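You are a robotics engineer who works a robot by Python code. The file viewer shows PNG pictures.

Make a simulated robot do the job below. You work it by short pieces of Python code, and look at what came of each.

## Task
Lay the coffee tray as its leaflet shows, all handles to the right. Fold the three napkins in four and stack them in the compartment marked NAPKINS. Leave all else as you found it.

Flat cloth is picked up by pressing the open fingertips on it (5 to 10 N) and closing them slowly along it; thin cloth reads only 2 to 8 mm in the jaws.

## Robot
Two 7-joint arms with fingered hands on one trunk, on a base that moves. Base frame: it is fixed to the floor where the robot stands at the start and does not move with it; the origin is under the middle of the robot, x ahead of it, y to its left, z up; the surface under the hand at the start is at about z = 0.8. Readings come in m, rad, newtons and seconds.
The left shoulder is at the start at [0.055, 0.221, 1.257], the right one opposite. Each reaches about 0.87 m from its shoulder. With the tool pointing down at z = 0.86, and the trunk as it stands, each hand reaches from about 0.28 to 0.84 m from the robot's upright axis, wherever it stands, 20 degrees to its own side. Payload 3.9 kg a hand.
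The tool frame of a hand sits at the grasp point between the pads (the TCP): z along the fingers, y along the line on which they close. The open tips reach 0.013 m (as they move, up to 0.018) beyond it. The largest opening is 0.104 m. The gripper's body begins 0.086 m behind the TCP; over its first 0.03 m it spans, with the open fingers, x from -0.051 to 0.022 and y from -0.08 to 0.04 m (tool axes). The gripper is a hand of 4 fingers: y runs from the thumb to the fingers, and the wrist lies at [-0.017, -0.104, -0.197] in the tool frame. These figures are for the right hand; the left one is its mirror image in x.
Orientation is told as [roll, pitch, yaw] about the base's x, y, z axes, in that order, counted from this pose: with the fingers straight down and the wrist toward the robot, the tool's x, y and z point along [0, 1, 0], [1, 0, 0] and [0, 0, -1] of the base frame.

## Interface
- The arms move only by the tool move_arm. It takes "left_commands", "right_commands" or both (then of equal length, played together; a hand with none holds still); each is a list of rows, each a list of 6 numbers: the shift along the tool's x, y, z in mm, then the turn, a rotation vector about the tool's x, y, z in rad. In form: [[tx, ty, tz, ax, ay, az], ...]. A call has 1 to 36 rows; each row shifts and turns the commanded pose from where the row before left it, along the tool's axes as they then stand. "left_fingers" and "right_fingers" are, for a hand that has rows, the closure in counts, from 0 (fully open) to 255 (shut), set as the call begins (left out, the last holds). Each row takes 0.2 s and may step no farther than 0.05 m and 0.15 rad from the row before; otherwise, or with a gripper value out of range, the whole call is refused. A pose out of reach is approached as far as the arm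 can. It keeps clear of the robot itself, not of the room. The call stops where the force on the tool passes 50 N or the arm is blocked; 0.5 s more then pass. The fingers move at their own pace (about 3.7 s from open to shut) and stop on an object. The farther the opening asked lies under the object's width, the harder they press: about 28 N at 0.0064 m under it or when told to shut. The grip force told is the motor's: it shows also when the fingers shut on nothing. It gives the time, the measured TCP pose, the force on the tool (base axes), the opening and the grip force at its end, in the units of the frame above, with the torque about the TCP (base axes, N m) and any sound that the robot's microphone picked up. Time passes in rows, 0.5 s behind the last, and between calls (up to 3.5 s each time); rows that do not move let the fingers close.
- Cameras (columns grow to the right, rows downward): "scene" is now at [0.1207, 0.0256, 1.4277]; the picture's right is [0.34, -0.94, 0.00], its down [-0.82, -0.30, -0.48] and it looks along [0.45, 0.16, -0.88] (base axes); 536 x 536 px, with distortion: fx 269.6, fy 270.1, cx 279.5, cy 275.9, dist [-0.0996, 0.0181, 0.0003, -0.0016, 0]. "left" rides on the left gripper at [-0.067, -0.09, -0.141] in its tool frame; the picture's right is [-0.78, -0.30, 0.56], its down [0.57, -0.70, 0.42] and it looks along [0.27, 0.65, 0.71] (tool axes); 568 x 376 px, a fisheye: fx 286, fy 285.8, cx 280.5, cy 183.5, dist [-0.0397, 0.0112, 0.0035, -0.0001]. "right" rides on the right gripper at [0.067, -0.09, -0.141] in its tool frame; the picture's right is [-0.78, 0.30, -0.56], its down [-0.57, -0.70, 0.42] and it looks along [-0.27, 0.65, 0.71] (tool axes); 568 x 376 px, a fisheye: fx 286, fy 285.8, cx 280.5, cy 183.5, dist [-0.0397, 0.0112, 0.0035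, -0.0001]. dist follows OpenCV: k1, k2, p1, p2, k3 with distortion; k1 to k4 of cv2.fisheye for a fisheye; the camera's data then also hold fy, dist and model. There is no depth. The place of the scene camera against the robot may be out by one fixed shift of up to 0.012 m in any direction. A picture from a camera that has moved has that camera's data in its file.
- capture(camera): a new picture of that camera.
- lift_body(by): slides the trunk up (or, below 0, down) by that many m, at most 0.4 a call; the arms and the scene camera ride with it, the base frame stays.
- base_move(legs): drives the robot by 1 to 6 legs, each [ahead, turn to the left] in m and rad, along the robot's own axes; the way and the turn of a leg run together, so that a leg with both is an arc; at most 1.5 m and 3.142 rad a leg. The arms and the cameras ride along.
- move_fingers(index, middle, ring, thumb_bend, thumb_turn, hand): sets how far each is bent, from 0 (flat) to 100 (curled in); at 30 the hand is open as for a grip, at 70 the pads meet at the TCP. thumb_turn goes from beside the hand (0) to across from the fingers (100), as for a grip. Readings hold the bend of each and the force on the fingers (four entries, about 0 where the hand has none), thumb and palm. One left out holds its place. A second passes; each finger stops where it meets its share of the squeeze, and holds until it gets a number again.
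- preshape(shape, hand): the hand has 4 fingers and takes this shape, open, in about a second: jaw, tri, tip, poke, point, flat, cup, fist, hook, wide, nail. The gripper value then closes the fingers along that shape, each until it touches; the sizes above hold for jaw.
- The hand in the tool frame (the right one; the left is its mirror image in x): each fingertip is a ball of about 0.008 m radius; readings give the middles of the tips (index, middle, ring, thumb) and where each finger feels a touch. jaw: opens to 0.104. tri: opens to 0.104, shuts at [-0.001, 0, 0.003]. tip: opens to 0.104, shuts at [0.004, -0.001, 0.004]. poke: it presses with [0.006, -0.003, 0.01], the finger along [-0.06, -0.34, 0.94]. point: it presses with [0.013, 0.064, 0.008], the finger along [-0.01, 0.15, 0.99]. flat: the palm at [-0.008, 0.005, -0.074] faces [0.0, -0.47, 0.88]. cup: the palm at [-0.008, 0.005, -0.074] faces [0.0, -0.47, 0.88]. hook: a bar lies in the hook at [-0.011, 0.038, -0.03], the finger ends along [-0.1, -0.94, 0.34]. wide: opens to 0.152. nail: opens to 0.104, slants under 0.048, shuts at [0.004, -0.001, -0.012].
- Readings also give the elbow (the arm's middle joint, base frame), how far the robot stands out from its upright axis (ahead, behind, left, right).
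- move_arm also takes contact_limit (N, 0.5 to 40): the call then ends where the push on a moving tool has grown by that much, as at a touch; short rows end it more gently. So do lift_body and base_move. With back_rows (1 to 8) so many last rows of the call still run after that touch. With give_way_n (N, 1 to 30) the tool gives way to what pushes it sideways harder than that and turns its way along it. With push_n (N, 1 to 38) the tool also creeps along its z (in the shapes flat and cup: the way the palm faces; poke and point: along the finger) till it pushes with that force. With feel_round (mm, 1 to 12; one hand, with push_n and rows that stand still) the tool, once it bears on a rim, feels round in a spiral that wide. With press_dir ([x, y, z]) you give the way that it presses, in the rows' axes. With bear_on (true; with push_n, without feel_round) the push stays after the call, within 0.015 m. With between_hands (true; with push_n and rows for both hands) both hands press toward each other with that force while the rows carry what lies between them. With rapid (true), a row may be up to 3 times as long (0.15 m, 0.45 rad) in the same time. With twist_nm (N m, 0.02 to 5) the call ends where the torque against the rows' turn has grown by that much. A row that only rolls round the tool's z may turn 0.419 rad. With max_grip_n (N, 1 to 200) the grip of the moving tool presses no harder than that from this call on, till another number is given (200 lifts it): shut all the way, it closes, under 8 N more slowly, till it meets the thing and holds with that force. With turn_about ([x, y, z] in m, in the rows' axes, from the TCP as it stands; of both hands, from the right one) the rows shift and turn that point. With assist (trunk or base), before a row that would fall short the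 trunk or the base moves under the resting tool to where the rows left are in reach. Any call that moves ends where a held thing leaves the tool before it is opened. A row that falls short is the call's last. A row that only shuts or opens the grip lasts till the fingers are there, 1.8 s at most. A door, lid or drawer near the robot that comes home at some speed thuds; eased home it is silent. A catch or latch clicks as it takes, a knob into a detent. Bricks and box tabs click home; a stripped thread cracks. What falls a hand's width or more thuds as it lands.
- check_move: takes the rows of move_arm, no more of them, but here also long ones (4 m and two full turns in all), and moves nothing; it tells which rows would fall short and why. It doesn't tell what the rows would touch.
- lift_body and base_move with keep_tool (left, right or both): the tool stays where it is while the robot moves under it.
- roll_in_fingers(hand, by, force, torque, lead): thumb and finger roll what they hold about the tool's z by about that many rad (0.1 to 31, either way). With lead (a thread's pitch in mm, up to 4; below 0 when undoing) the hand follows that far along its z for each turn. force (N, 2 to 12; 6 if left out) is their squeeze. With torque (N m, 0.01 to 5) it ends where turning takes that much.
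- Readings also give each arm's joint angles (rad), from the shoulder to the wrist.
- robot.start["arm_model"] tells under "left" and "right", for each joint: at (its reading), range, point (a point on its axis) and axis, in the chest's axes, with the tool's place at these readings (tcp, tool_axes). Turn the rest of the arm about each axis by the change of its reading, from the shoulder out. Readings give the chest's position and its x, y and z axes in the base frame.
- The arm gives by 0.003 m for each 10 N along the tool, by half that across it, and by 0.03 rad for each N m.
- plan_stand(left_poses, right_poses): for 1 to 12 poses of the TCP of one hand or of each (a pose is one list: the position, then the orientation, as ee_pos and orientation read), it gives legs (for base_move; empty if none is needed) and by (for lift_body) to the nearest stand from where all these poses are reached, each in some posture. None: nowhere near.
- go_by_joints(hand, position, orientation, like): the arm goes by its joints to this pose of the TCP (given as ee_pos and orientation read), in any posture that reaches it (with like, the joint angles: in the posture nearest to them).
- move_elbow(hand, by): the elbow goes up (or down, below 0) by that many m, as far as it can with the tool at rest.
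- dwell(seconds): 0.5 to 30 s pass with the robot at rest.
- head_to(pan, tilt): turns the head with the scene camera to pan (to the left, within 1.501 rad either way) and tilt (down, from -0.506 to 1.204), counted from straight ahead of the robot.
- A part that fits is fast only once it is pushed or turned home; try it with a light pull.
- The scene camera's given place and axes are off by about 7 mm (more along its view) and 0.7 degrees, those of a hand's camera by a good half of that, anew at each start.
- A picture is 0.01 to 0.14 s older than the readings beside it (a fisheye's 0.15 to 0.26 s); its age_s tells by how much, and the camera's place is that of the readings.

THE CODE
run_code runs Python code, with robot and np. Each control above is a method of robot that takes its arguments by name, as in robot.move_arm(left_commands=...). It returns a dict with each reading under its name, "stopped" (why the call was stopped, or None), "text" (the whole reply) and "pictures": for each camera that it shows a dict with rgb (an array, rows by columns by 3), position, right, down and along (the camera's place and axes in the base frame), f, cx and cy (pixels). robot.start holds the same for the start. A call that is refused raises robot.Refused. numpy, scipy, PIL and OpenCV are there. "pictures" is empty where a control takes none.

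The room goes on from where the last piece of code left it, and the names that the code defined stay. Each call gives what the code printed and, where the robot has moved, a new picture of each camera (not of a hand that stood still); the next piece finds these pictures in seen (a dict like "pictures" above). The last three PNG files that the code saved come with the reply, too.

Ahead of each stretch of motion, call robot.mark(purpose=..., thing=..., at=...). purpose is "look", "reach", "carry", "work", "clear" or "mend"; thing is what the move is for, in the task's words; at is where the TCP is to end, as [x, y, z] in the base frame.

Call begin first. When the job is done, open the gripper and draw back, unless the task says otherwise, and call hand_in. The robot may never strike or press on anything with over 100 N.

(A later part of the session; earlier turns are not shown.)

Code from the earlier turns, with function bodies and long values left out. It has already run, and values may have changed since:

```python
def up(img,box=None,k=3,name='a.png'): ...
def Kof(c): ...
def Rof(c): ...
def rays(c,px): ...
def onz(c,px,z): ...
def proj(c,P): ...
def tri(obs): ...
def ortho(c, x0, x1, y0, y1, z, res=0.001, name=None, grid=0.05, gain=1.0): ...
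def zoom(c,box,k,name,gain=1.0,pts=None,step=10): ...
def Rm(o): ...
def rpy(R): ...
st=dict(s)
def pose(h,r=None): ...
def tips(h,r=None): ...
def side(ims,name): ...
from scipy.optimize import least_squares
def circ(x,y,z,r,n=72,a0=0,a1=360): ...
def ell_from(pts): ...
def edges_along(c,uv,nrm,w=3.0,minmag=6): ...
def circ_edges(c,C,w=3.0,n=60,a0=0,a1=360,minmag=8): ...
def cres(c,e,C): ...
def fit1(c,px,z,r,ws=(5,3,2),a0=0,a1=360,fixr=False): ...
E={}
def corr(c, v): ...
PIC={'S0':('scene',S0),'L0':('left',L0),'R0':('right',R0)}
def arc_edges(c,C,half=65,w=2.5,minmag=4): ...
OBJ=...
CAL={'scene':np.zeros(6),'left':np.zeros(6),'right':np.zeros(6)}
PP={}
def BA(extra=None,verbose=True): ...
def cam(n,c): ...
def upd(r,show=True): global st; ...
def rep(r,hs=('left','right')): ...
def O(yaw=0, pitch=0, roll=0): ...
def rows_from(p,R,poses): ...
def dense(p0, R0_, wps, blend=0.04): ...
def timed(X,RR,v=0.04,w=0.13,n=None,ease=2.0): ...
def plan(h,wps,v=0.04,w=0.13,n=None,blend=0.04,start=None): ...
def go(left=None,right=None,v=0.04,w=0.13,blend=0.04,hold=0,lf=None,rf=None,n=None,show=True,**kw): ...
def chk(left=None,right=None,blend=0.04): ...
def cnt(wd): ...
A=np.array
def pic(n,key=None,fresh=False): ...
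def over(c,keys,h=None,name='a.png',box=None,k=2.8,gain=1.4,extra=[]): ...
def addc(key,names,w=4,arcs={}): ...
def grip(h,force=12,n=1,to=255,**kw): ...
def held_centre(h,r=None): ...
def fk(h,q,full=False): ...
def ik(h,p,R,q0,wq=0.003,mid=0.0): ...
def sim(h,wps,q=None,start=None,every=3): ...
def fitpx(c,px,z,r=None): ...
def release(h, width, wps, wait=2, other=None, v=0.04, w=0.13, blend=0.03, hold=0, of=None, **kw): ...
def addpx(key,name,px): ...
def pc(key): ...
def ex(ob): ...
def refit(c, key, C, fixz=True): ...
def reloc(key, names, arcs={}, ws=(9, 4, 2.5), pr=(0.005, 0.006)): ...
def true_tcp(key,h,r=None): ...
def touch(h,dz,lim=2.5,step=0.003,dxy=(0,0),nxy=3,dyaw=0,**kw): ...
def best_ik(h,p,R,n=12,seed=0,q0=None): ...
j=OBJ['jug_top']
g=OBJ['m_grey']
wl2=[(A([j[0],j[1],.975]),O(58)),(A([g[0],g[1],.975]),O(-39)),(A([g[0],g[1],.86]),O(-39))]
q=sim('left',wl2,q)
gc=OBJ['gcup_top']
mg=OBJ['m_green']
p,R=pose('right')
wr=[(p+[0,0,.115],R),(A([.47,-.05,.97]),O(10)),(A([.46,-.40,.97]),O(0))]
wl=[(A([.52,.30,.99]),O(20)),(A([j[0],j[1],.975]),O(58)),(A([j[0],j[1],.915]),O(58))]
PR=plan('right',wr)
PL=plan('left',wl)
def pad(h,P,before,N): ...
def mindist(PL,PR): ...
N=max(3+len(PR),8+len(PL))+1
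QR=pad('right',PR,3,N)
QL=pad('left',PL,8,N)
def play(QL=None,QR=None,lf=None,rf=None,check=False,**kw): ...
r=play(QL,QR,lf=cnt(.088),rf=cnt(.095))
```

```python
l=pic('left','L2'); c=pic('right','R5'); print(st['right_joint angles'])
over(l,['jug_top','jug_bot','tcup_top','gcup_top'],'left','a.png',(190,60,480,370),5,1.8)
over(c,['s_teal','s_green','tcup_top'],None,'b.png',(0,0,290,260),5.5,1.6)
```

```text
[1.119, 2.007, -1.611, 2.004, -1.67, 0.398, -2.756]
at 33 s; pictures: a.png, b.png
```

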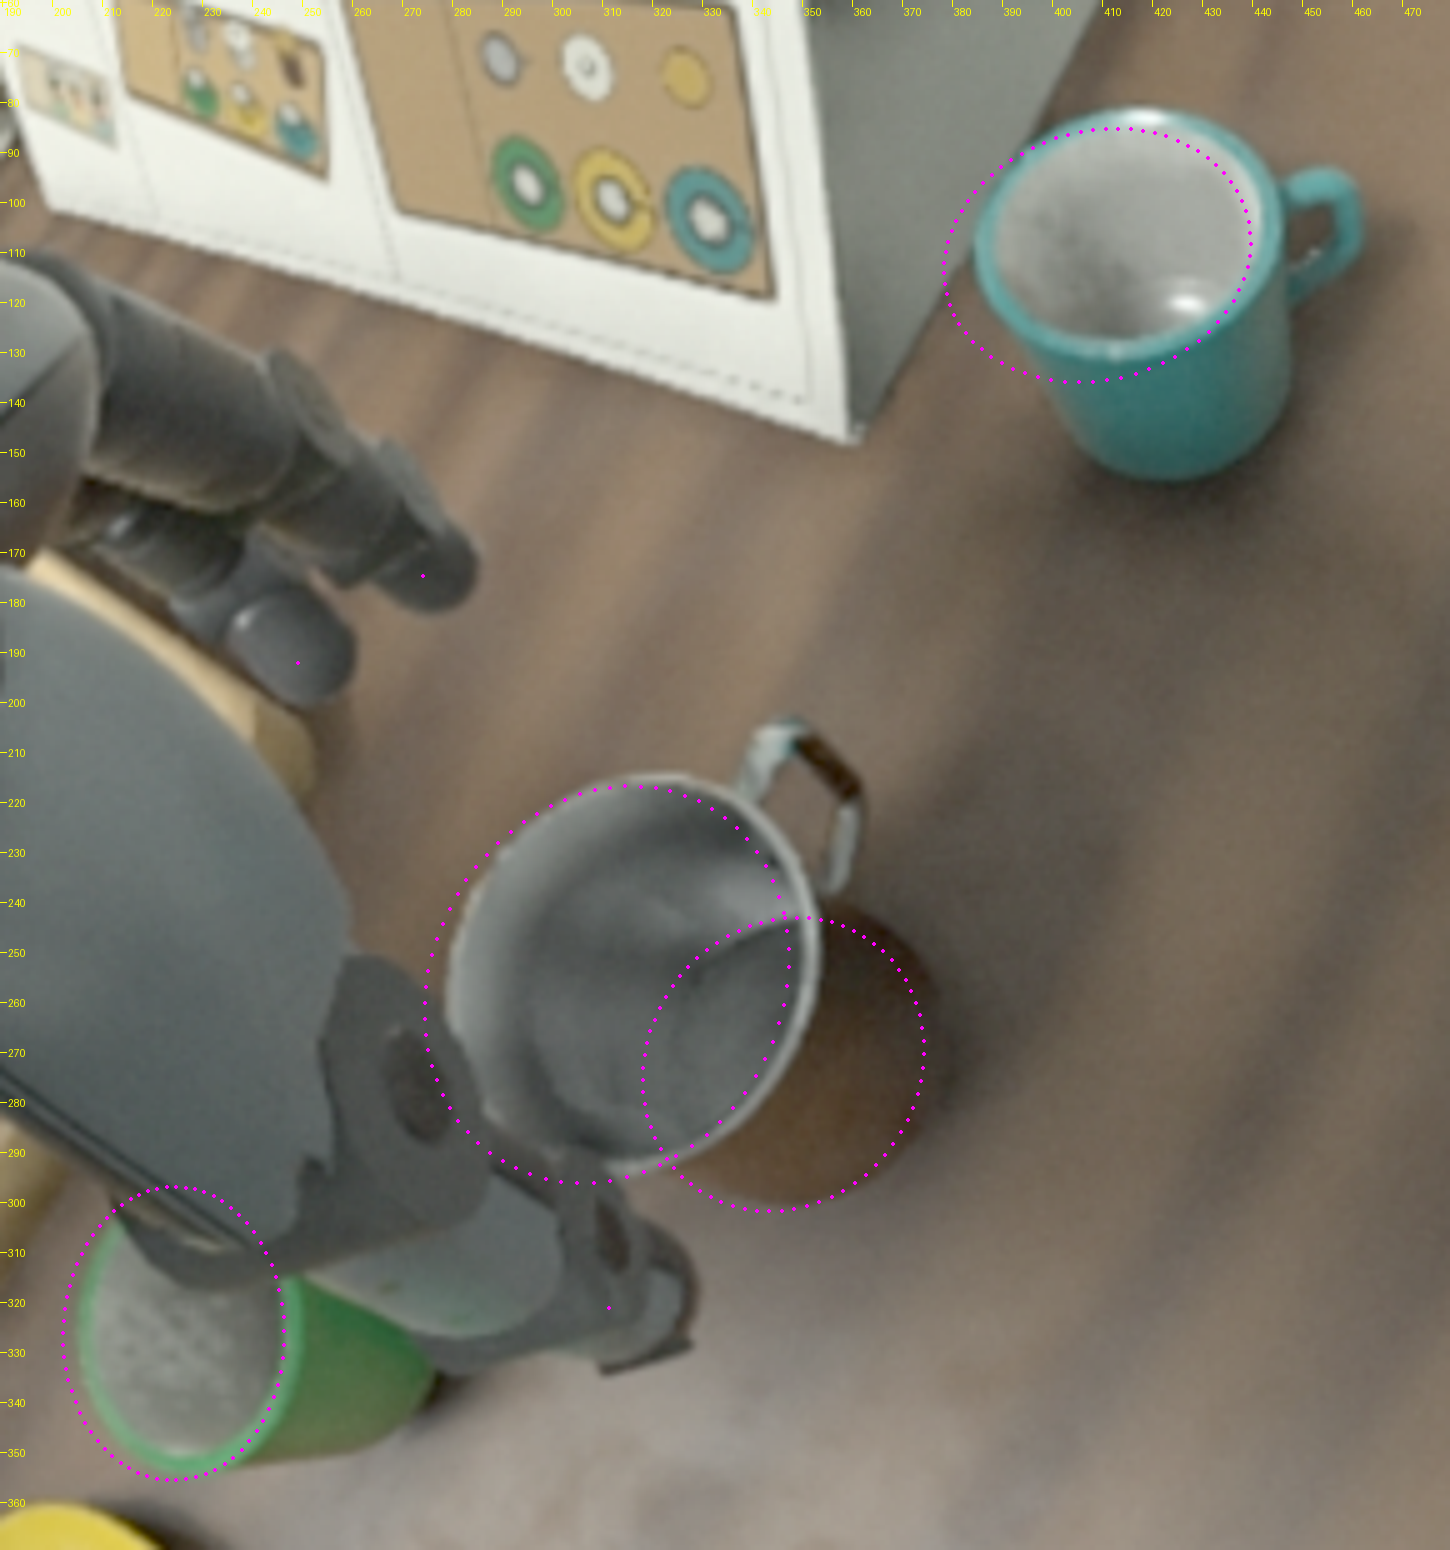

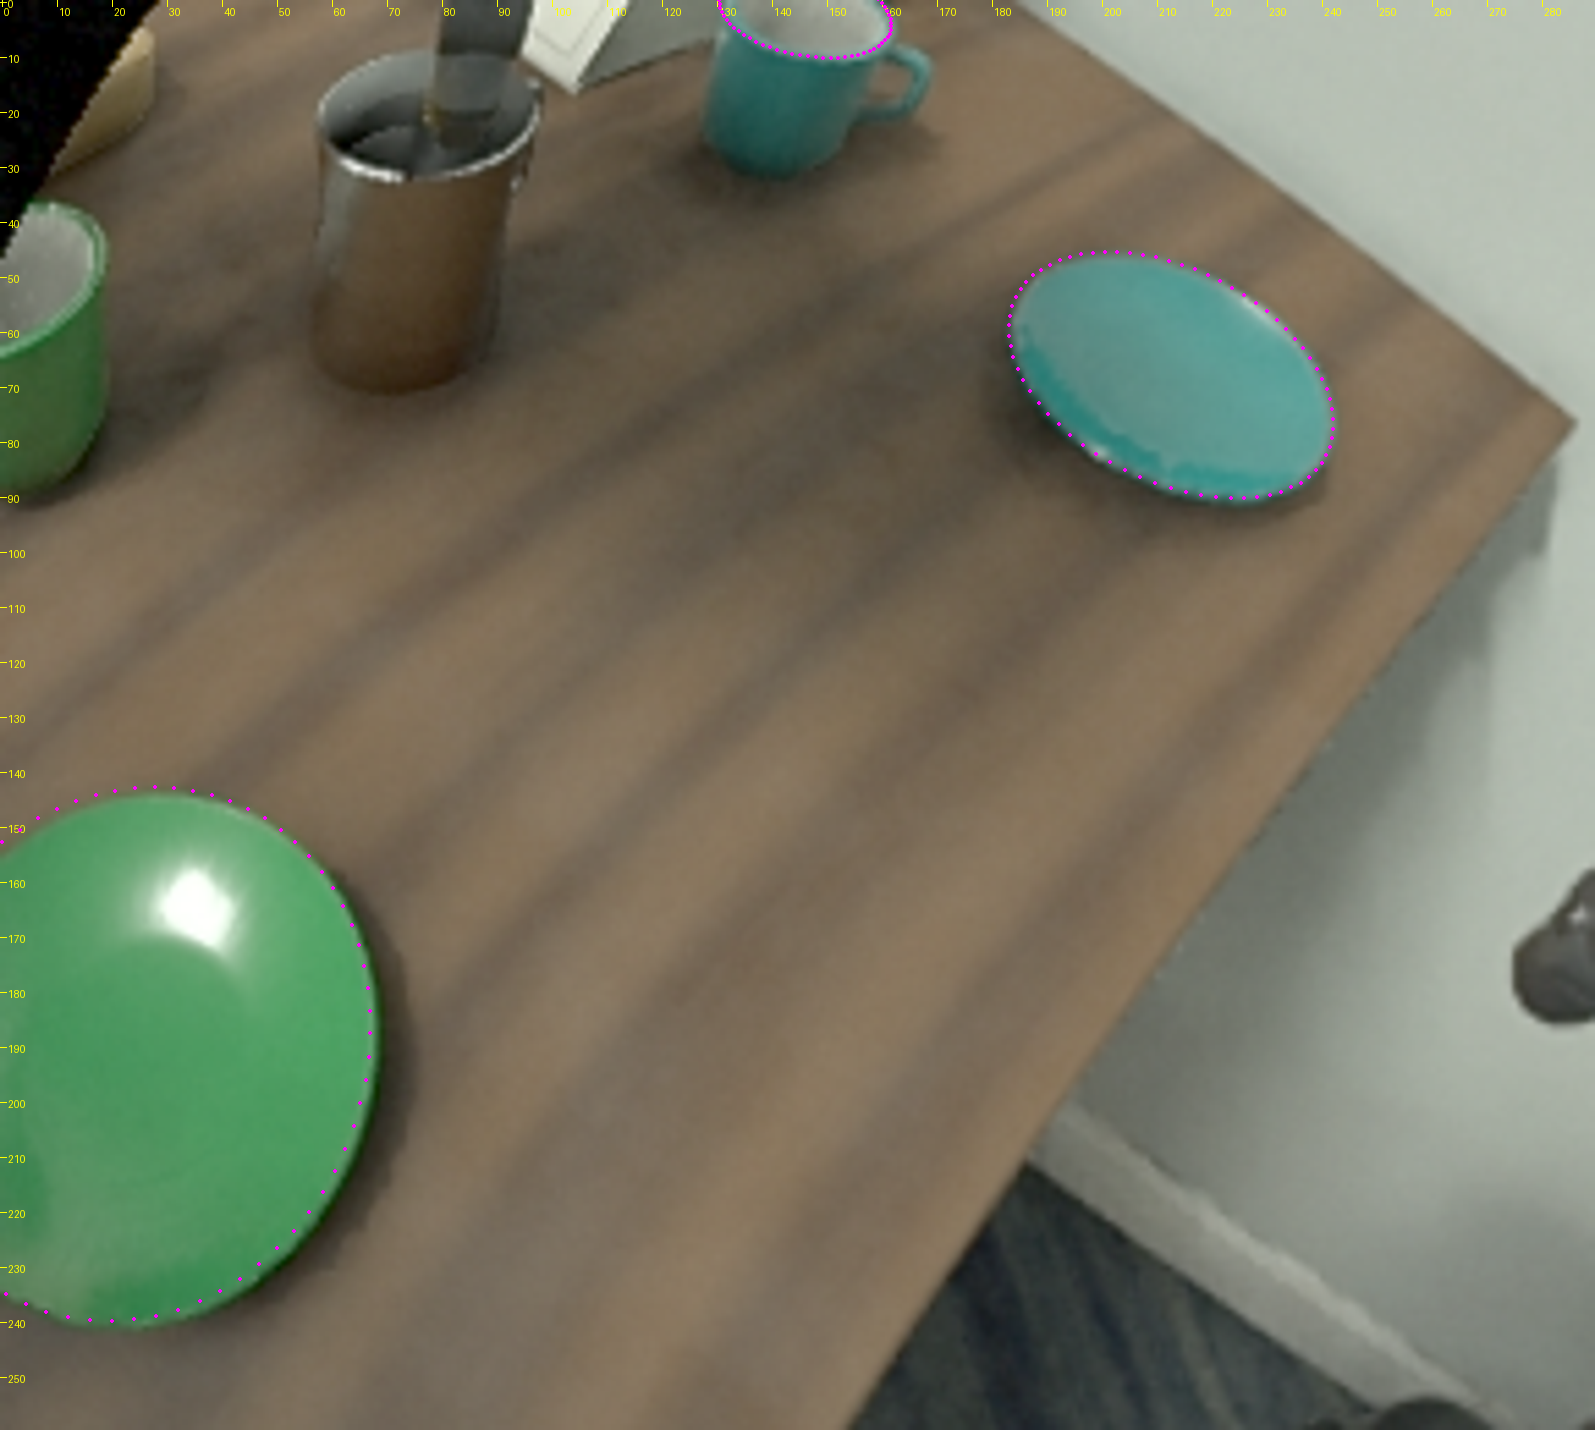

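```python
addpx('L2','jug_top',[(278.7,257),(281,244),(288,230),(298,220.5),(310,215),(322,213.8),(335,217),(345,225),(352,237),(354.2,251),(351,267),(343,280),(333,289),(320,294.5)])
addpx('L2','tcup_top',[(384.3,108),(387,98),(395,89),(406,83),(419,80.8),(432,83.5),(442,91),(446.3,102),(444,114),(436,124),(424,130.5),(411,131.7),(398,128),(388,119)])
addpx('L2','gcup_top',[(205,328),(206.5,314),(211,303),(249.5,318),(249,332),(244,345),(236,352.5),(224,354.5),(213,349),(207,339)])
addpx('L2','jug_bot',[(360,240),(370,247),(377,260),(378,274),(372,288),(362,298),(348,301),(335,299)])
addc('R5',['s_teal','s_green'],3)
addc('L2',['s_teal'],8)
addc('R4',['m_white','m_grey','m_green','m_yellow'],2.5,arcs={'m_white':(110,240)})
BA(ex,False)
for k in OBJ: print(k,OBJ[k])
print(CAL,PP['L2'],PP['R4'])
l0=cam('left',PIC['L2'][1]); jj=refit(l0,('jug_top','L2'),OBJ['jug_top']); print('jug by L2',jj)
def hdir(c,px,z,C): 
    P=onz(c,px,z); d=P[:2]-C[:2]; return round(float(np.degrees(np.arctan2(d[1],d[0]))),1),round(float(np.linalg.norm(d)),4)
L2=pc('L2')
P,e=tri([(L2,(346,206)),(pc('R1'),(276,362)),(pc('R2'),(435,330.5))]); print(P,e,hdir(L2,(346,206),P[2],OBJ['jug_top']))
P,e=tri([(L2,(360,220)),(pc('R1'),(255,359)),(pc('R2'),(417,335))]); print(P,e,hdir(L2,(360,220),P[2],OBJ['jug_top']))
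print([ (z,hdir(L2,(339,218),z,OBJ['jug_top'])) for z in (.86,.865,.87)])
P,e=tri([(L2,(456,96)),(pc('R3'),(273,73.5)),(pc('R5'),(166.5,11))]); print('teal handle',P,e,hdir(L2,(456,96),P[2],OBJ['tcup_top']))
```

```text
m_brown [0.5387 0.1523 0.8057 0.0377]
m_white [0.5429 0.2808 0.8057 0.0379]
m_grey [0.5471 0.4091 0.8057 0.0378]
m_teal [0.3943 0.1569 0.8057 0.0417]
m_yellow [0.3986 0.2853 0.8057 0.0417]
m_green [0.4027 0.4136 0.8057 0.0416]
jar_top [0.6826 0.0231 0.8832 0.0278]
jar_bot [0.6826 0.0231 0.8    0.0278]
bowl_top [ 0.5803 -0.1926  0.8469  0.0343]
gcup_top [ 0.508  -0.0192  0.8528  0.0292]
lid [0.6808 0.3301 0.8098 0.0349]
s_yellow [ 0.3828 -0.0233  0.814   0.0559]
s_green [ 0.4218 -0.1845  0.8141  0.0558]
s_teal [ 0.7725 -0.2505  0.814   0.0562]
jug_top [ 0.6106 -0.0698  0.8732  0.0303]
tcup_top [ 0.7635 -0.0787  0.8528  0.0294]
ycup_top [0.7031 0.4939 0.8529 0.0292]
bowl_bot [ 0.5804 -0.1927  0.8     0.0327]
jug_bot [ 0.6107 -0.0697  0.8     0.0288]
{'scene': array([ 0.0024,  0.0017,  0.0154, -0.0047, -0.0048,  0.0003]), 'left': array([-0.0009,  0.0008,  0.0072, -0.0053,  0.005 , -0.0058]), 'right': array([ 0.0027, -0.0024,  0.0004, -0.0001,  0.0028, -0.0039])} [-0.0003  0.001   0.0021 -0.0037 -0.0012 -0.0014] [ 0.0048 -0.0006 -0.0028  0.0004  0.0036 -0.0009]
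jug by L2 [ 0.612  -0.0704]
[ 0.6547 -0.0645  0.8555] [1.3245749169051972, 2.5833157948789958, 1.426489024470623] (8.4, 0.0445)
[ 0.6535 -0.0655  0.8268] [0.5660020546768796, 1.0346896723348873, 0.5839360303914695] (5.0, 0.0432)
[(0.86, (7.4, 0.0327)), (0.865, (2.4, 0.0319)), (0.87, (-2.9, 0.0312))]
teal handle [ 0.7925 -0.1093  0.8411] [0.5012004955175223, 0.646704523509147, 0.23417974231350053] (-47.3, 0.0423)
at 33 s; pictures: none, as the robot has not moved
```

```python
r=go(left=[(A([jj[0],jj[1],.850]),O(58))],v=0.025)
r=grip('left',14); print(held_centre('left'))
```

```text
t 34.1 stopped: None
  left [ 0.6113 -0.0709  0.8498] [ 0.4  0.2 58. ] F [0.0, -0.1, 0.4] w 0.0877 g 0.1 ff [0.1, 0.1, 0.0, 0.0, 0.0, 0.0] el [0.334, 0.113, 1.1479]
  right [ 0.461  -0.4011  0.9699] [-0.1 -0.3  0.1] F [0.1, 0.2, 0.4] w 0.0921 g 0.1 ff [0.0, 0.1, 0.0, 0.0, 0.0, 0.1] el [0.0792, -0.4962, 1.3522]
  > left joints allow a turn about the tool's z of: [1.92, 0.0]
t 36.6 stopped: None
  left [ 0.6113 -0.0701  0.8499] [ 0.4  0.3 58. ] F [0.3, 0.1, 0.1] w 0.0451 g 13.5 ff [6.9, 7.0, 0.0, 0.0, 13.8, 0.0] el [0.3342, 0.1148, 1.148]
  right [ 0.4612 -0.401   0.9698] [-0.1 -0.2  0.1] F [0.0, 0.2, 0.3] w 0.0921 g 0.0 ff [0.0, 0.1, 0.1, 0.1, 0.1, 0.0] el [0.0792, -0.4962, 1.3522]
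  > left joints allow a turn about the tool's z of: [1.92, 0.0]
[[-0.0094, 0.0295, 0.0035], [0.0115, 0.0302, 0.0037], [0.0298, -0.0061, -0.0595], [-0.0001, -0.0331, 0.0029]]
(array([ 0.0021, -0.0008]), np.float64(0.024387286126050067))
at 37 s; pictures: scene, left
```

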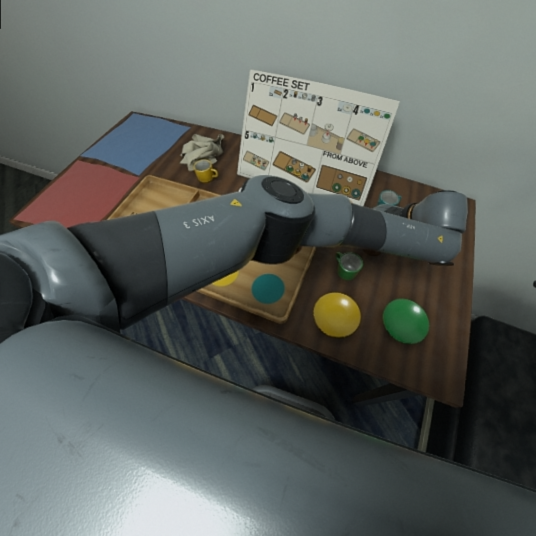

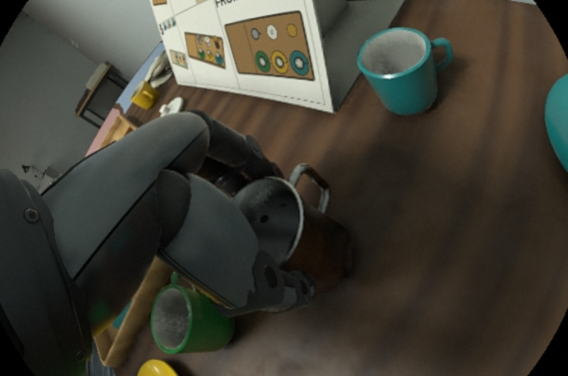

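```python
g=OBJ['m_grey']; p,R=pose('left')
robot.mark(purpose='carry',thing='milk jug',at=[g[0],g[1],.856])
wl=[(A([p[0],p[1],.975]),O(56)),(A([g[0],g[1],.975]),O(-39.4)),(A([g[0],g[1],.872]),O(-39.4))]
chk(left=wl,blend=.06)
r=go(left=wl,v=0.028,w=0.10,blend=0.06,hold=1)
l=pic('left','L3',fresh=True)
over(l,['m_white','m_grey','lid','m_green','m_yellow'],'left','a.png',(150,0,568,376),4)
```

```text
20 every row is in reach
left fingertips at the last pose, as now bent (base frame): [[0.563, 0.383, 0.868], [0.577, 0.399, 0.868], [0.56, 0.437, 0.932], [0.521, 0.43, 0.868]]
t 42.6 stopped: None
  left [0.5469 0.4086 0.871 ] [  0.2  -0.2 -39.4] F [0.0, 0.1, -0.9] w 0.0444 g 13.6 ff [6.6, 6.8, 0.0, 0.1, 13.4, 0.1] el [0.191, 0.491, 1.2749]
  right [ 0.4611 -0.4009  0.9699] [-0.1 -0.2  0.1] F [0.0, -0.5, 0.5] w 0.0921 g 0.0 ff [0.0, 0.0, 0.0, 0.0, 0.0, 0.0] el [0.0792, -0.4962, 1.3522]
  > left joints allow a turn about the tool's z of: [2.618, 0.0]
at 43 s; pictures: scene, left, a.png
```

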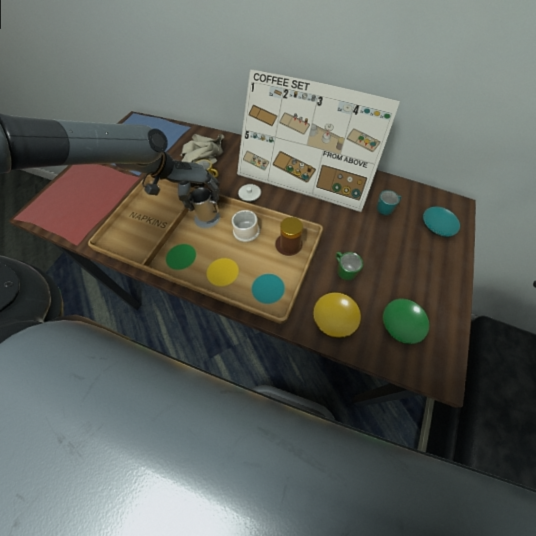

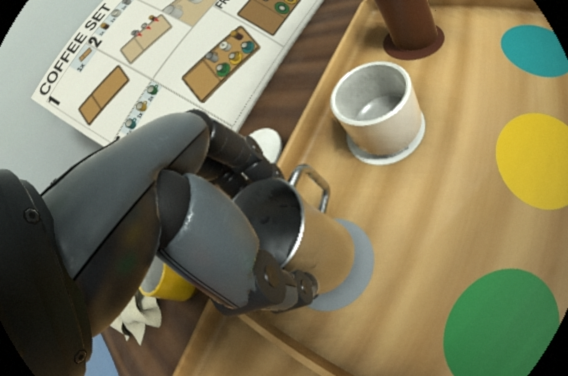

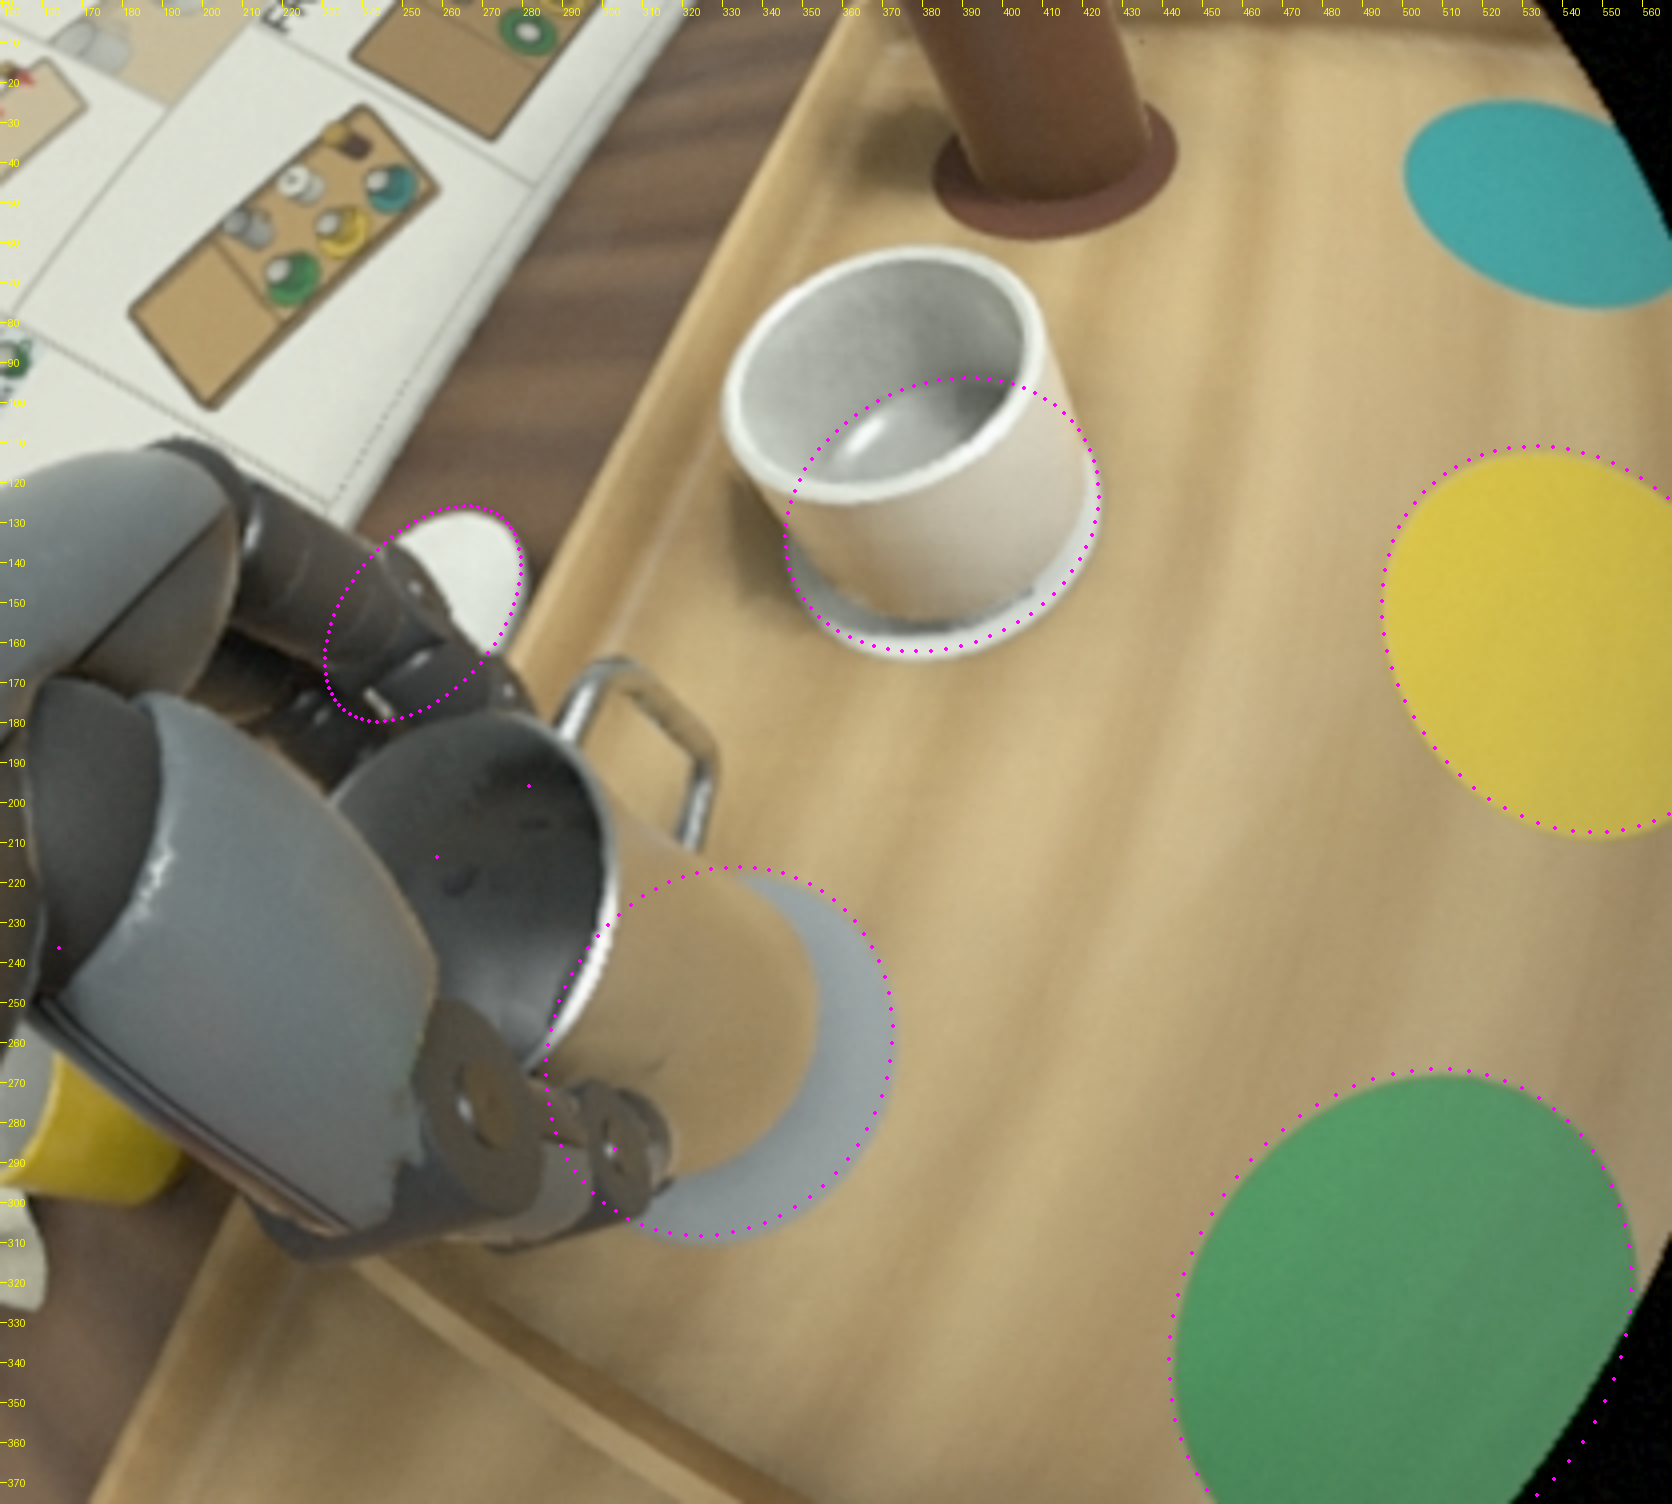

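```python
l3=reloc('L3',['m_grey','m_green','m_yellow','m_teal'],arcs={'m_grey':(130,260)},ws=(4,2.5))
rim=[(235,198),(245,188),(258,180),(272,177),(285,180),(296,188),(302,202),(303.8,220),(301,237),(295,252),(286,263)]
print('rim',[(z,fitpx(l3,rim,z)) for z in (.89,.894,.898)])
bs=[(338,222),(347,230),(352.5,241),(354,254),(351,268),(344,280),(334,289),(322,293.5)]
def fitpx(c,px,z,r=None,x0=None):
    P=onz(c,px,z)[:,:2]; M=np.c_[2*P,np.ones(len(P))]; a=np.linalg.lstsq(M,(P**2).sum(1),rcond=None)[0]
    f=least_squares(lambda v:np.linalg.norm(P-v[:2],axis=1)-(r or v[2]),np.r_[a[:2],r or 0.03]); return f.x,round(float(np.abs(f.fun).max()),4)
print('base',[(z,fitpx(l3,bs,z)) for z in (.817,.821,.825)],OBJ['m_grey'])
C=fitpx(l3,rim,.894)[0]
print([hdir(l3,(304,166),z,C) for z in(.872,.877,.882)],[hdir(l3,(326.5,190),z,C) for z in(.843,.848,.853)])
OBJ['bowl2']=A([.541,.280,.853,.0342]); addpx('L3','bowl2',[(330,100),(333,86),(343,74),(358,65),(376,60.5),(393,62),(405,70),(411,83),(408,97),(398,110),(382,120),(363,125.3),(347,123.5),(335,114)])
print([(z,fitpx(l3,E['bowl2','L3'],z)) for z in (.85,.853,.856)],OBJ['m_white'])
```

```text
L3 [-0.0007  0.0001  0.      0.009  -0.0002  0.0004] rms 0.09066139779515624
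rim [(0.89, (array([0.5528, 0.4076, 0.0308]), np.float64(0.00048770401027543875))), (0.894, (array([0.549 , 0.4078, 0.0297]), np.float64(0.00047099272082166965))), (0.898, (array([0.5451, 0.4081, 0.0287]), np.float64(0.00045428143130749055)))]
base [(0.817, (array([0.5525, 0.407 , 0.0304]), 0.0002)), (0.821, (array([0.5501, 0.4071, 0.0297]), 0.0002)), (0.825, (array([0.5478, 0.4073, 0.0291]), 0.0002))] [0.5471 0.4091 0.8057 0.0378]
[(-82.9, 0.0491), (-87.7, 0.0467), (-93.1, 0.0447)] [(-87.2, 0.0456), (-91.5, 0.044), (-96.1, 0.0426)]
[(0.85, (array([0.5444, 0.2743, 0.0356]), 0.0011)), (0.853, (array([0.5424, 0.277 , 0.035 ]), 0.0011)), (0.856, (array([0.5405, 0.2796, 0.0343]), 0.0011))] [0.5429 0.2808 0.8057 0.0379]
at 43 s; pictures: none, as the robot has not moved
```

```python
r=touch('left',0.027,2.5,0.003,(-0.002,0.0015),dyaw=-1.5)
if r['stopped']:
    d=OBJ['lid']; p,R=pose('left')
    robot.mark(purpose='reach',thing='sugar bowl lid',at=[d[0],d[1],.825])
    wl=[(p+[0,0,.07],R),(A([d[0],d[1],.925]),O(-35)),(A([d[0],d[1],.865]),O(-35))]
    r=release('left',.078,wl,wait=4,hold=1)
    l=pic('left','L4',fresh=True)
    over(l,['lid','bowl2'],'left','a.png',(200,100,568,376),4.5)
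```

```text
t 44.5 stopped: stopped in row 7 (left hand): the force on the tool changed by as much as was asked; the commanded pose now lies on the row's line, as far along as the tool got
  left [0.5457 0.41   0.8562] [  0.2  -0.1 -40.6] F [0.2, 0.2, -0.6] w 0.0439 g 14.1 ff [6.6, 7.6, 0.0, 0.0, 13.8, 0.0] el [0.195, 0.49, 1.265]
  right [ 0.4611 -0.4007  0.9698] [-0.1 -0.2  0.1] F [-0.1, -0.4, 0.4] w 0.0921 g 0.0 ff [0.1, 0.0, 0.0, 0.0, 0.0, 0.0] el [0.0792, -0.4962, 1.3522]
  > left joints allow a turn about the tool's z of: [2.443, -0.175]
  > stopped in row 7 (left hand): the force on the tool changed by as much as was asked; the commanded pose now lies on the row's line, as far along as the tool got
t 48.6 stopped: None
  left [0.6795 0.33   0.8646] [  0.1   0.  -35.3] F [-0.2, 0.0, 0.4] w 0.08 g 0.2 ff [0.1, 0.0, 0.1, 0.0, 0.1, 0.0] el [0.292, 0.4241, 1.2242]
  right [ 0.4612 -0.401   0.9697] [-0.1 -0.2  0.1] F [0.2, -0.2, 0.3] w 0.0921 g 0.2 ff [0.1, 0.1, 0.0, 0.0, 0.1, 0.0] el [0.0792, -0.4962, 1.3522]
  > left joints allow a turn about the tool's z of: [0.524, 0.0]
at 49 s; pictures: scene, left, a.png
```

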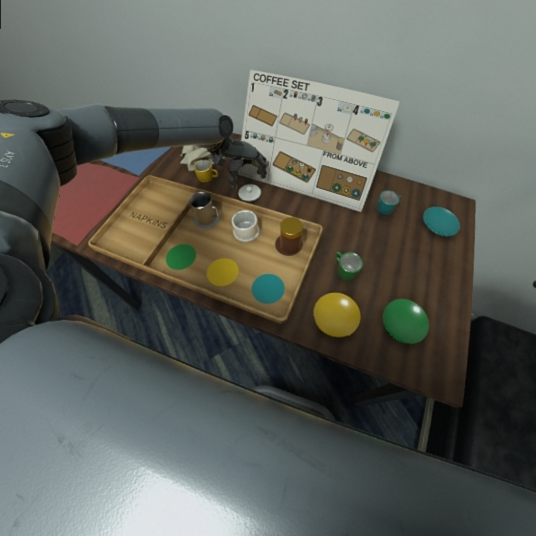

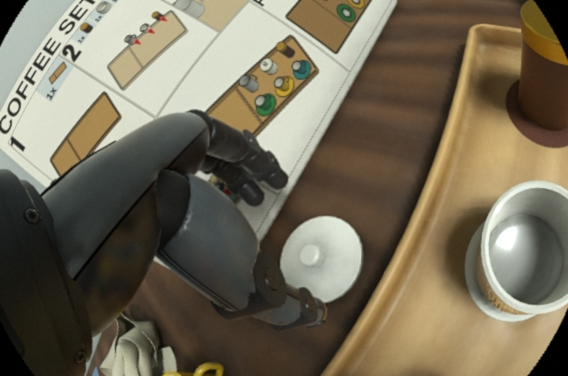

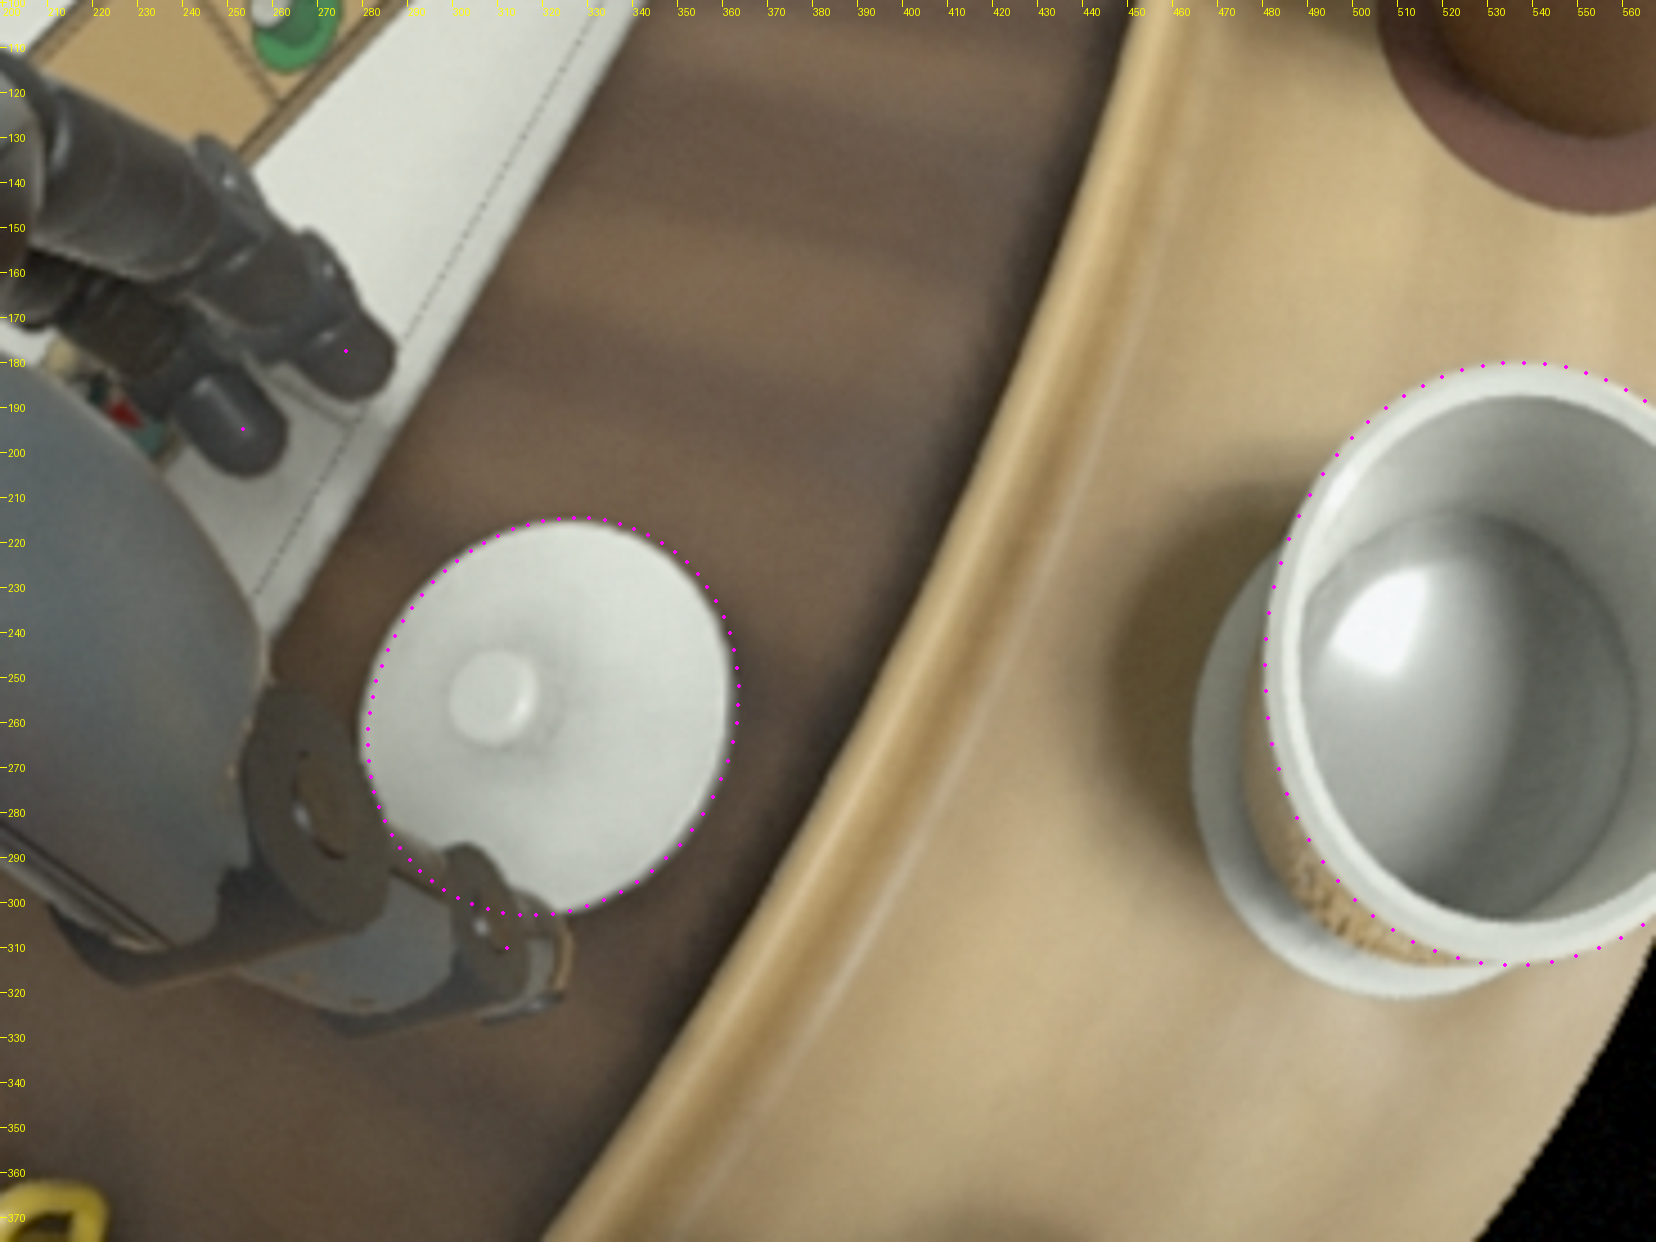

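```python
addpx('L4','lid',[(279.5,262),(282,245),(290,230),(303,220),(318,215),(333,215.3),(347,222),(357,234),(362,250),(361,268),(353,285),(340,297),(326,302)])
addc('L4',['bowl2'],2.5)
E.pop(('bowl2','L3')); addpx('L3','bowl2',[(330,100),(333,86),(343,74),(358,65),(376,60.5),(393,62),(405,70),(411,83),(408,97),(398,110),(382,120),(363,125.3),(347,123.5),(335,114)])
E['m_brown','L4']=circ_edges(pc('L4'),OBJ['m_brown'],4,a0=10,a1=110,n=24)
E['m_white','L4']=circ_edges(pc('L4'),OBJ['m_white'],4,a0=-10,a1=90,n=24)
ex0=ex
def ex(ob): return np.r_[ex0(ob),(ob['bowl2'][2]-ob['bowl_top'][2]-.006)/.0007,(ob['bowl2'][3]-ob['bowl_top'][3])/.0003]
BA(ex,False)
for k in('lid','bowl2','m_white','jar_bot','s_yellow'): print(k,OBJ[k])
print(CAL,PP['L4'])
L4=pc('L4'); d=OBJ['lid']
for z in (.822,.826,.83,.834): print(z,onz(L4,(308.3,254.3),z)[:2]-d[:2],np.linalg.norm(onz(L4,(309,243.7),z)-onz(L4,(308,265),z)))
l0=cam('left',PIC['L4'][1]); dd=refit(l0,('lid','L4'),OBJ['lid']); bb=refit(l0,('bowl2','L4'),OBJ['bowl2']); print(dd,bb)
zoom(pc('R1'),(75,15,145,70),14,'a.png',0.8,proj(pc('R1'),[[d[0],d[1],z] for z in(.80,.81,.815,.82,.825,.83)]))
```

```text
lid [0.6809 0.3302 0.8095 0.035 ]
bowl2 [0.5403 0.2799 0.8548 0.0339]
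m_white [0.5429 0.2809 0.8053 0.038 ]
jar_bot [0.6827 0.023  0.7997 0.0277]
s_yellow [ 0.3828 -0.0234  0.8141  0.0559]
{'scene': array([ 0.0024,  0.0016,  0.0153, -0.005 , -0.0048, -0.0004]), 'left': array([-0.0013,  0.0011,  0.0073, -0.0037,  0.0071, -0.0061]), 'right': array([ 0.0026, -0.0025,  0.0004, -0.0003,  0.0031, -0.0044])} [ 0.0001 -0.0004 -0.0009  0.0003  0.0037 -0.0006]
0.822 [0.0022 0.0006] 0.016238504480183623
0.826 [-0.0003  0.0006] 0.015876569521127672
0.83 [-0.0027  0.0005] 0.015514634562071679
0.834 [-0.0052  0.0004] 0.015152699603015686
[0.6821 0.3308] [0.5413 0.2805]
at 49 s; pictures: a.png
```

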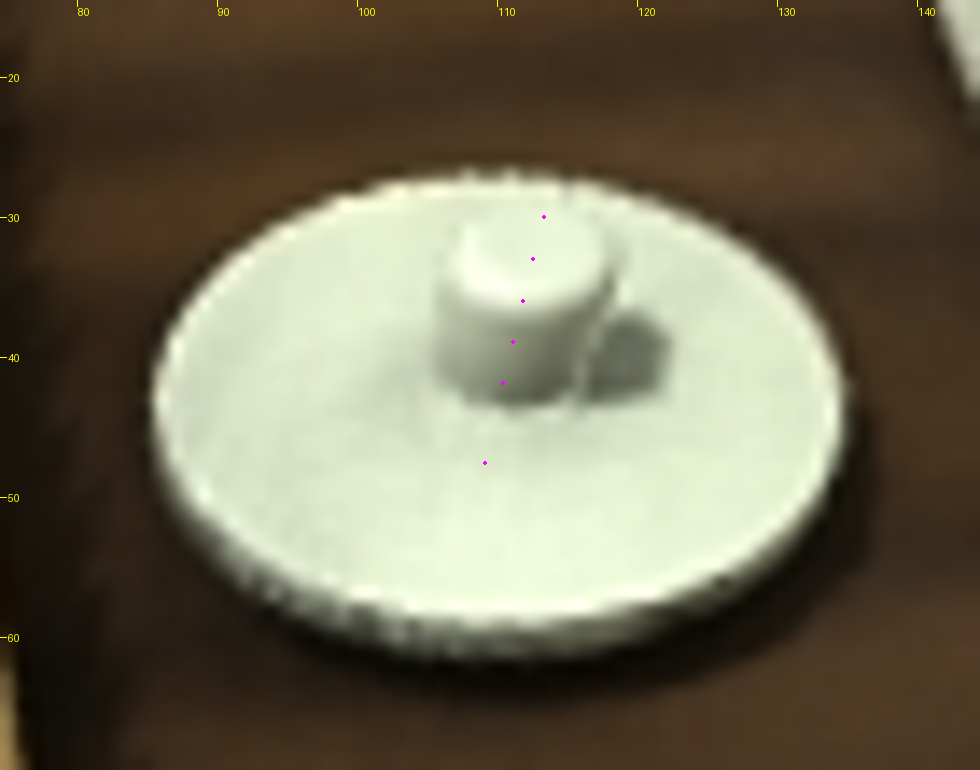

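```python
r=go(left=[(A([dd[0],dd[1],.836]),O(-35))],v=0.006,lf=cnt(.034))
r=touch('left',0.018,2.0,0.002)
print(r['left_fingertips'])
```

```text
t 50.3 stopped: None
  left [0.6821 0.3305 0.8363] [ -0.2  -0.1 -35. ] F [0.1, 0.2, 0.3] w 0.0333 g 0.0 ff [0.0, 0.0, 0.0, 0.0, 0.0, 0.0] el [0.297, 0.4131, 1.202]
  right [ 0.461  -0.4009  0.9699] [-0.1 -0.2  0.1] F [0.1, -0.1, 0.4] w 0.0921 g 0.1 ff [0.0, 0.0, 0.0, 0.1, 0.0, 0.0] el [0.0792, -0.4962, 1.3522]
  > left joints allow a turn about the tool's z of: [0.349, 0.0]
t 52.3 stopped: stopped in row 8 (left hand): the force on the tool changed by as much as was asked; the commanded pose now lies on the row's line, as far along as the tool got
  left [0.6823 0.3311 0.825 ] [ -0.2  -0.1 -35. ] F [-0.2, 0.2, 0.1] w 0.0338 g 0.1 ff [0.0, 0.1, 0.0, 0.0, 0.1, 0.0] el [0.3, 0.407, 1.1961]
  right [ 0.461  -0.4007  0.9699] [-0.1 -0.2  0.1] F [0.1, -0.1, 0.6] w 0.0921 g 0.0 ff [0.0, 0.0, 0.0, 0.0, 0.0, 0.0] el [0.0792, -0.4962, 1.3522]
  > left joints allow a turn about the tool's z of: [0.349, 0.0]
  > stopped in row 8 (left hand): the force on the tool changed by as much as was asked; the commanded pose now lies on the row's line, as far along as the tool got
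[[-0.0087, 0.0245, 0.0038], [0.0115, 0.0245, 0.0042], [0.03, -0.0072, -0.0539], [0.0001, -0.0249, 0.0026]]
at 52 s; pictures: scene, left
```

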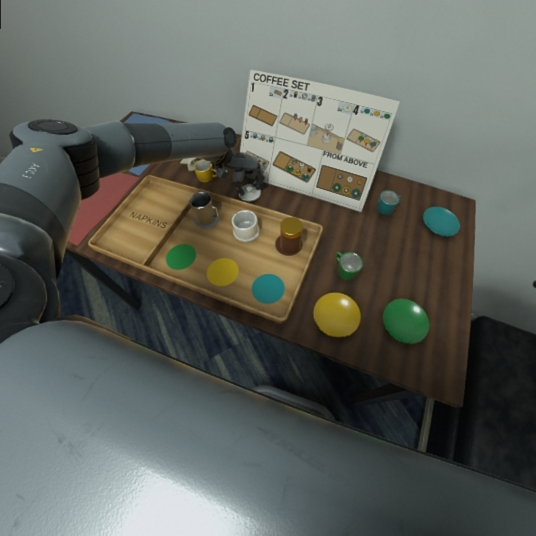

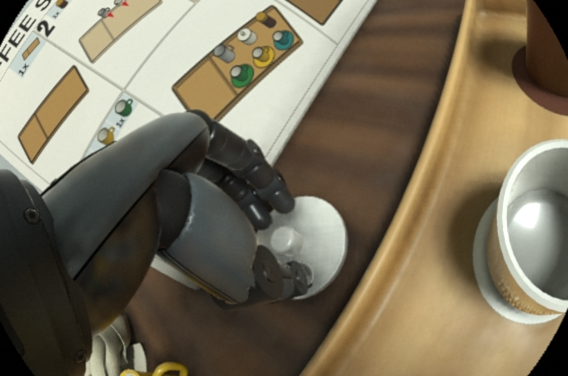

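```python
p,R=pose('left')
r=upd(robot.move_arm(left_commands=[[0,0,-1.0,0,0,0],[0]*6,[0]*6,[0]*6,[0]*6],left_fingers=255,max_grip_n=8)); print(r['left_fingertips'],held_centre('left'))
```

```text
t 53.8 stopped: None
  left [0.683  0.3304 0.8272] [ -0.1  -0.2 -35. ] F [0.7, 0.4, 1.9] w 0.0084 g 6.9 ff [0.1, 3.3, 0.1, 0.1, 1.6, 0.1] el [0.3, 0.4079, 1.197]
  right [ 0.4609 -0.4013  0.9698] [-0.1 -0.2  0.1] F [0.0, -0.1, 0.5] w 0.0921 g 0.0 ff [0.1, 0.0, 0.1, 0.0, 0.0, 0.1] el [0.0792, -0.4962, 1.3522]
  > left joints allow a turn about the tool's z of: [0.349, 0.0]
[[-0.0087, 0.0123, 0.0035], [0.011, 0.0072, 0.0041], [0.03, -0.0072, -0.0539], [0.0003, -0.0183, 0.0028]] (array([-0.002 , -0.0023]), np.float64(0.008114767263242513))
at 54 s; pictures: scene, left
```

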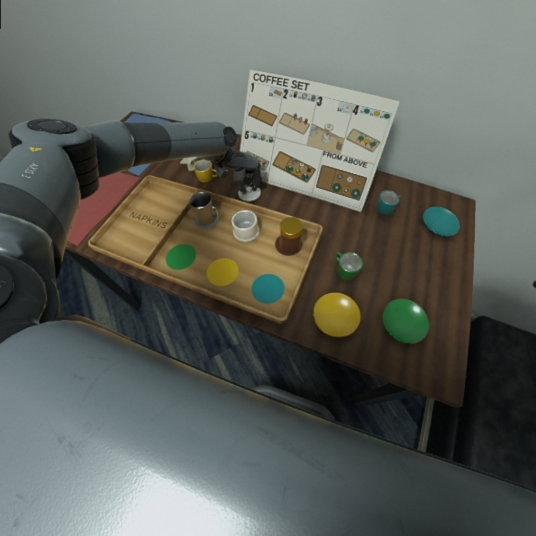

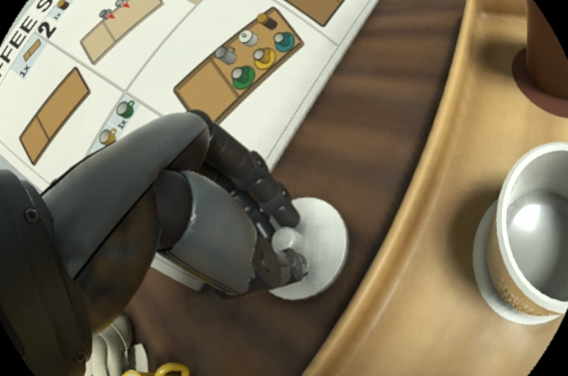

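```python
r=upd(robot.dwell(seconds=0.5)); print(r['left_fingertips'],held_centre('left'))
l=pic('left',fresh=True); over(l,['lid'],'left','a.png',(220,170,370,320),8,1.3)
```

```text
t 54.3 stopped: None
  left [0.6819 0.331  0.8261] [ -0.2  -0.2 -35. ] F [-0.1, 0.5, 1.0] w 0.0102 g 5.5 ff [3.2, 2.5, 0.0, 0.0, 5.4, 0.1] el [0.3, 0.4079, 1.197]
  right [ 0.461  -0.4009  0.9699] [-0.1 -0.2  0.1] F [0.1, -0.1, 0.5] w 0.0921 g 0.0 ff [0.0, 0.1, 0.0, 0.0, 0.1, 0.0] el [0.0792, -0.4962, 1.3522]
[[-0.0087, 0.0123, 0.0035], [0.0112, 0.0088, 0.0026], [0.0299, -0.0069, -0.0583], [0.0003, -0.0165, 0.0031]] (array([-0.0008, -0.001 ]), np.float64(0.007504639346981628))
at 54 s; pictures: scene, a.png
```

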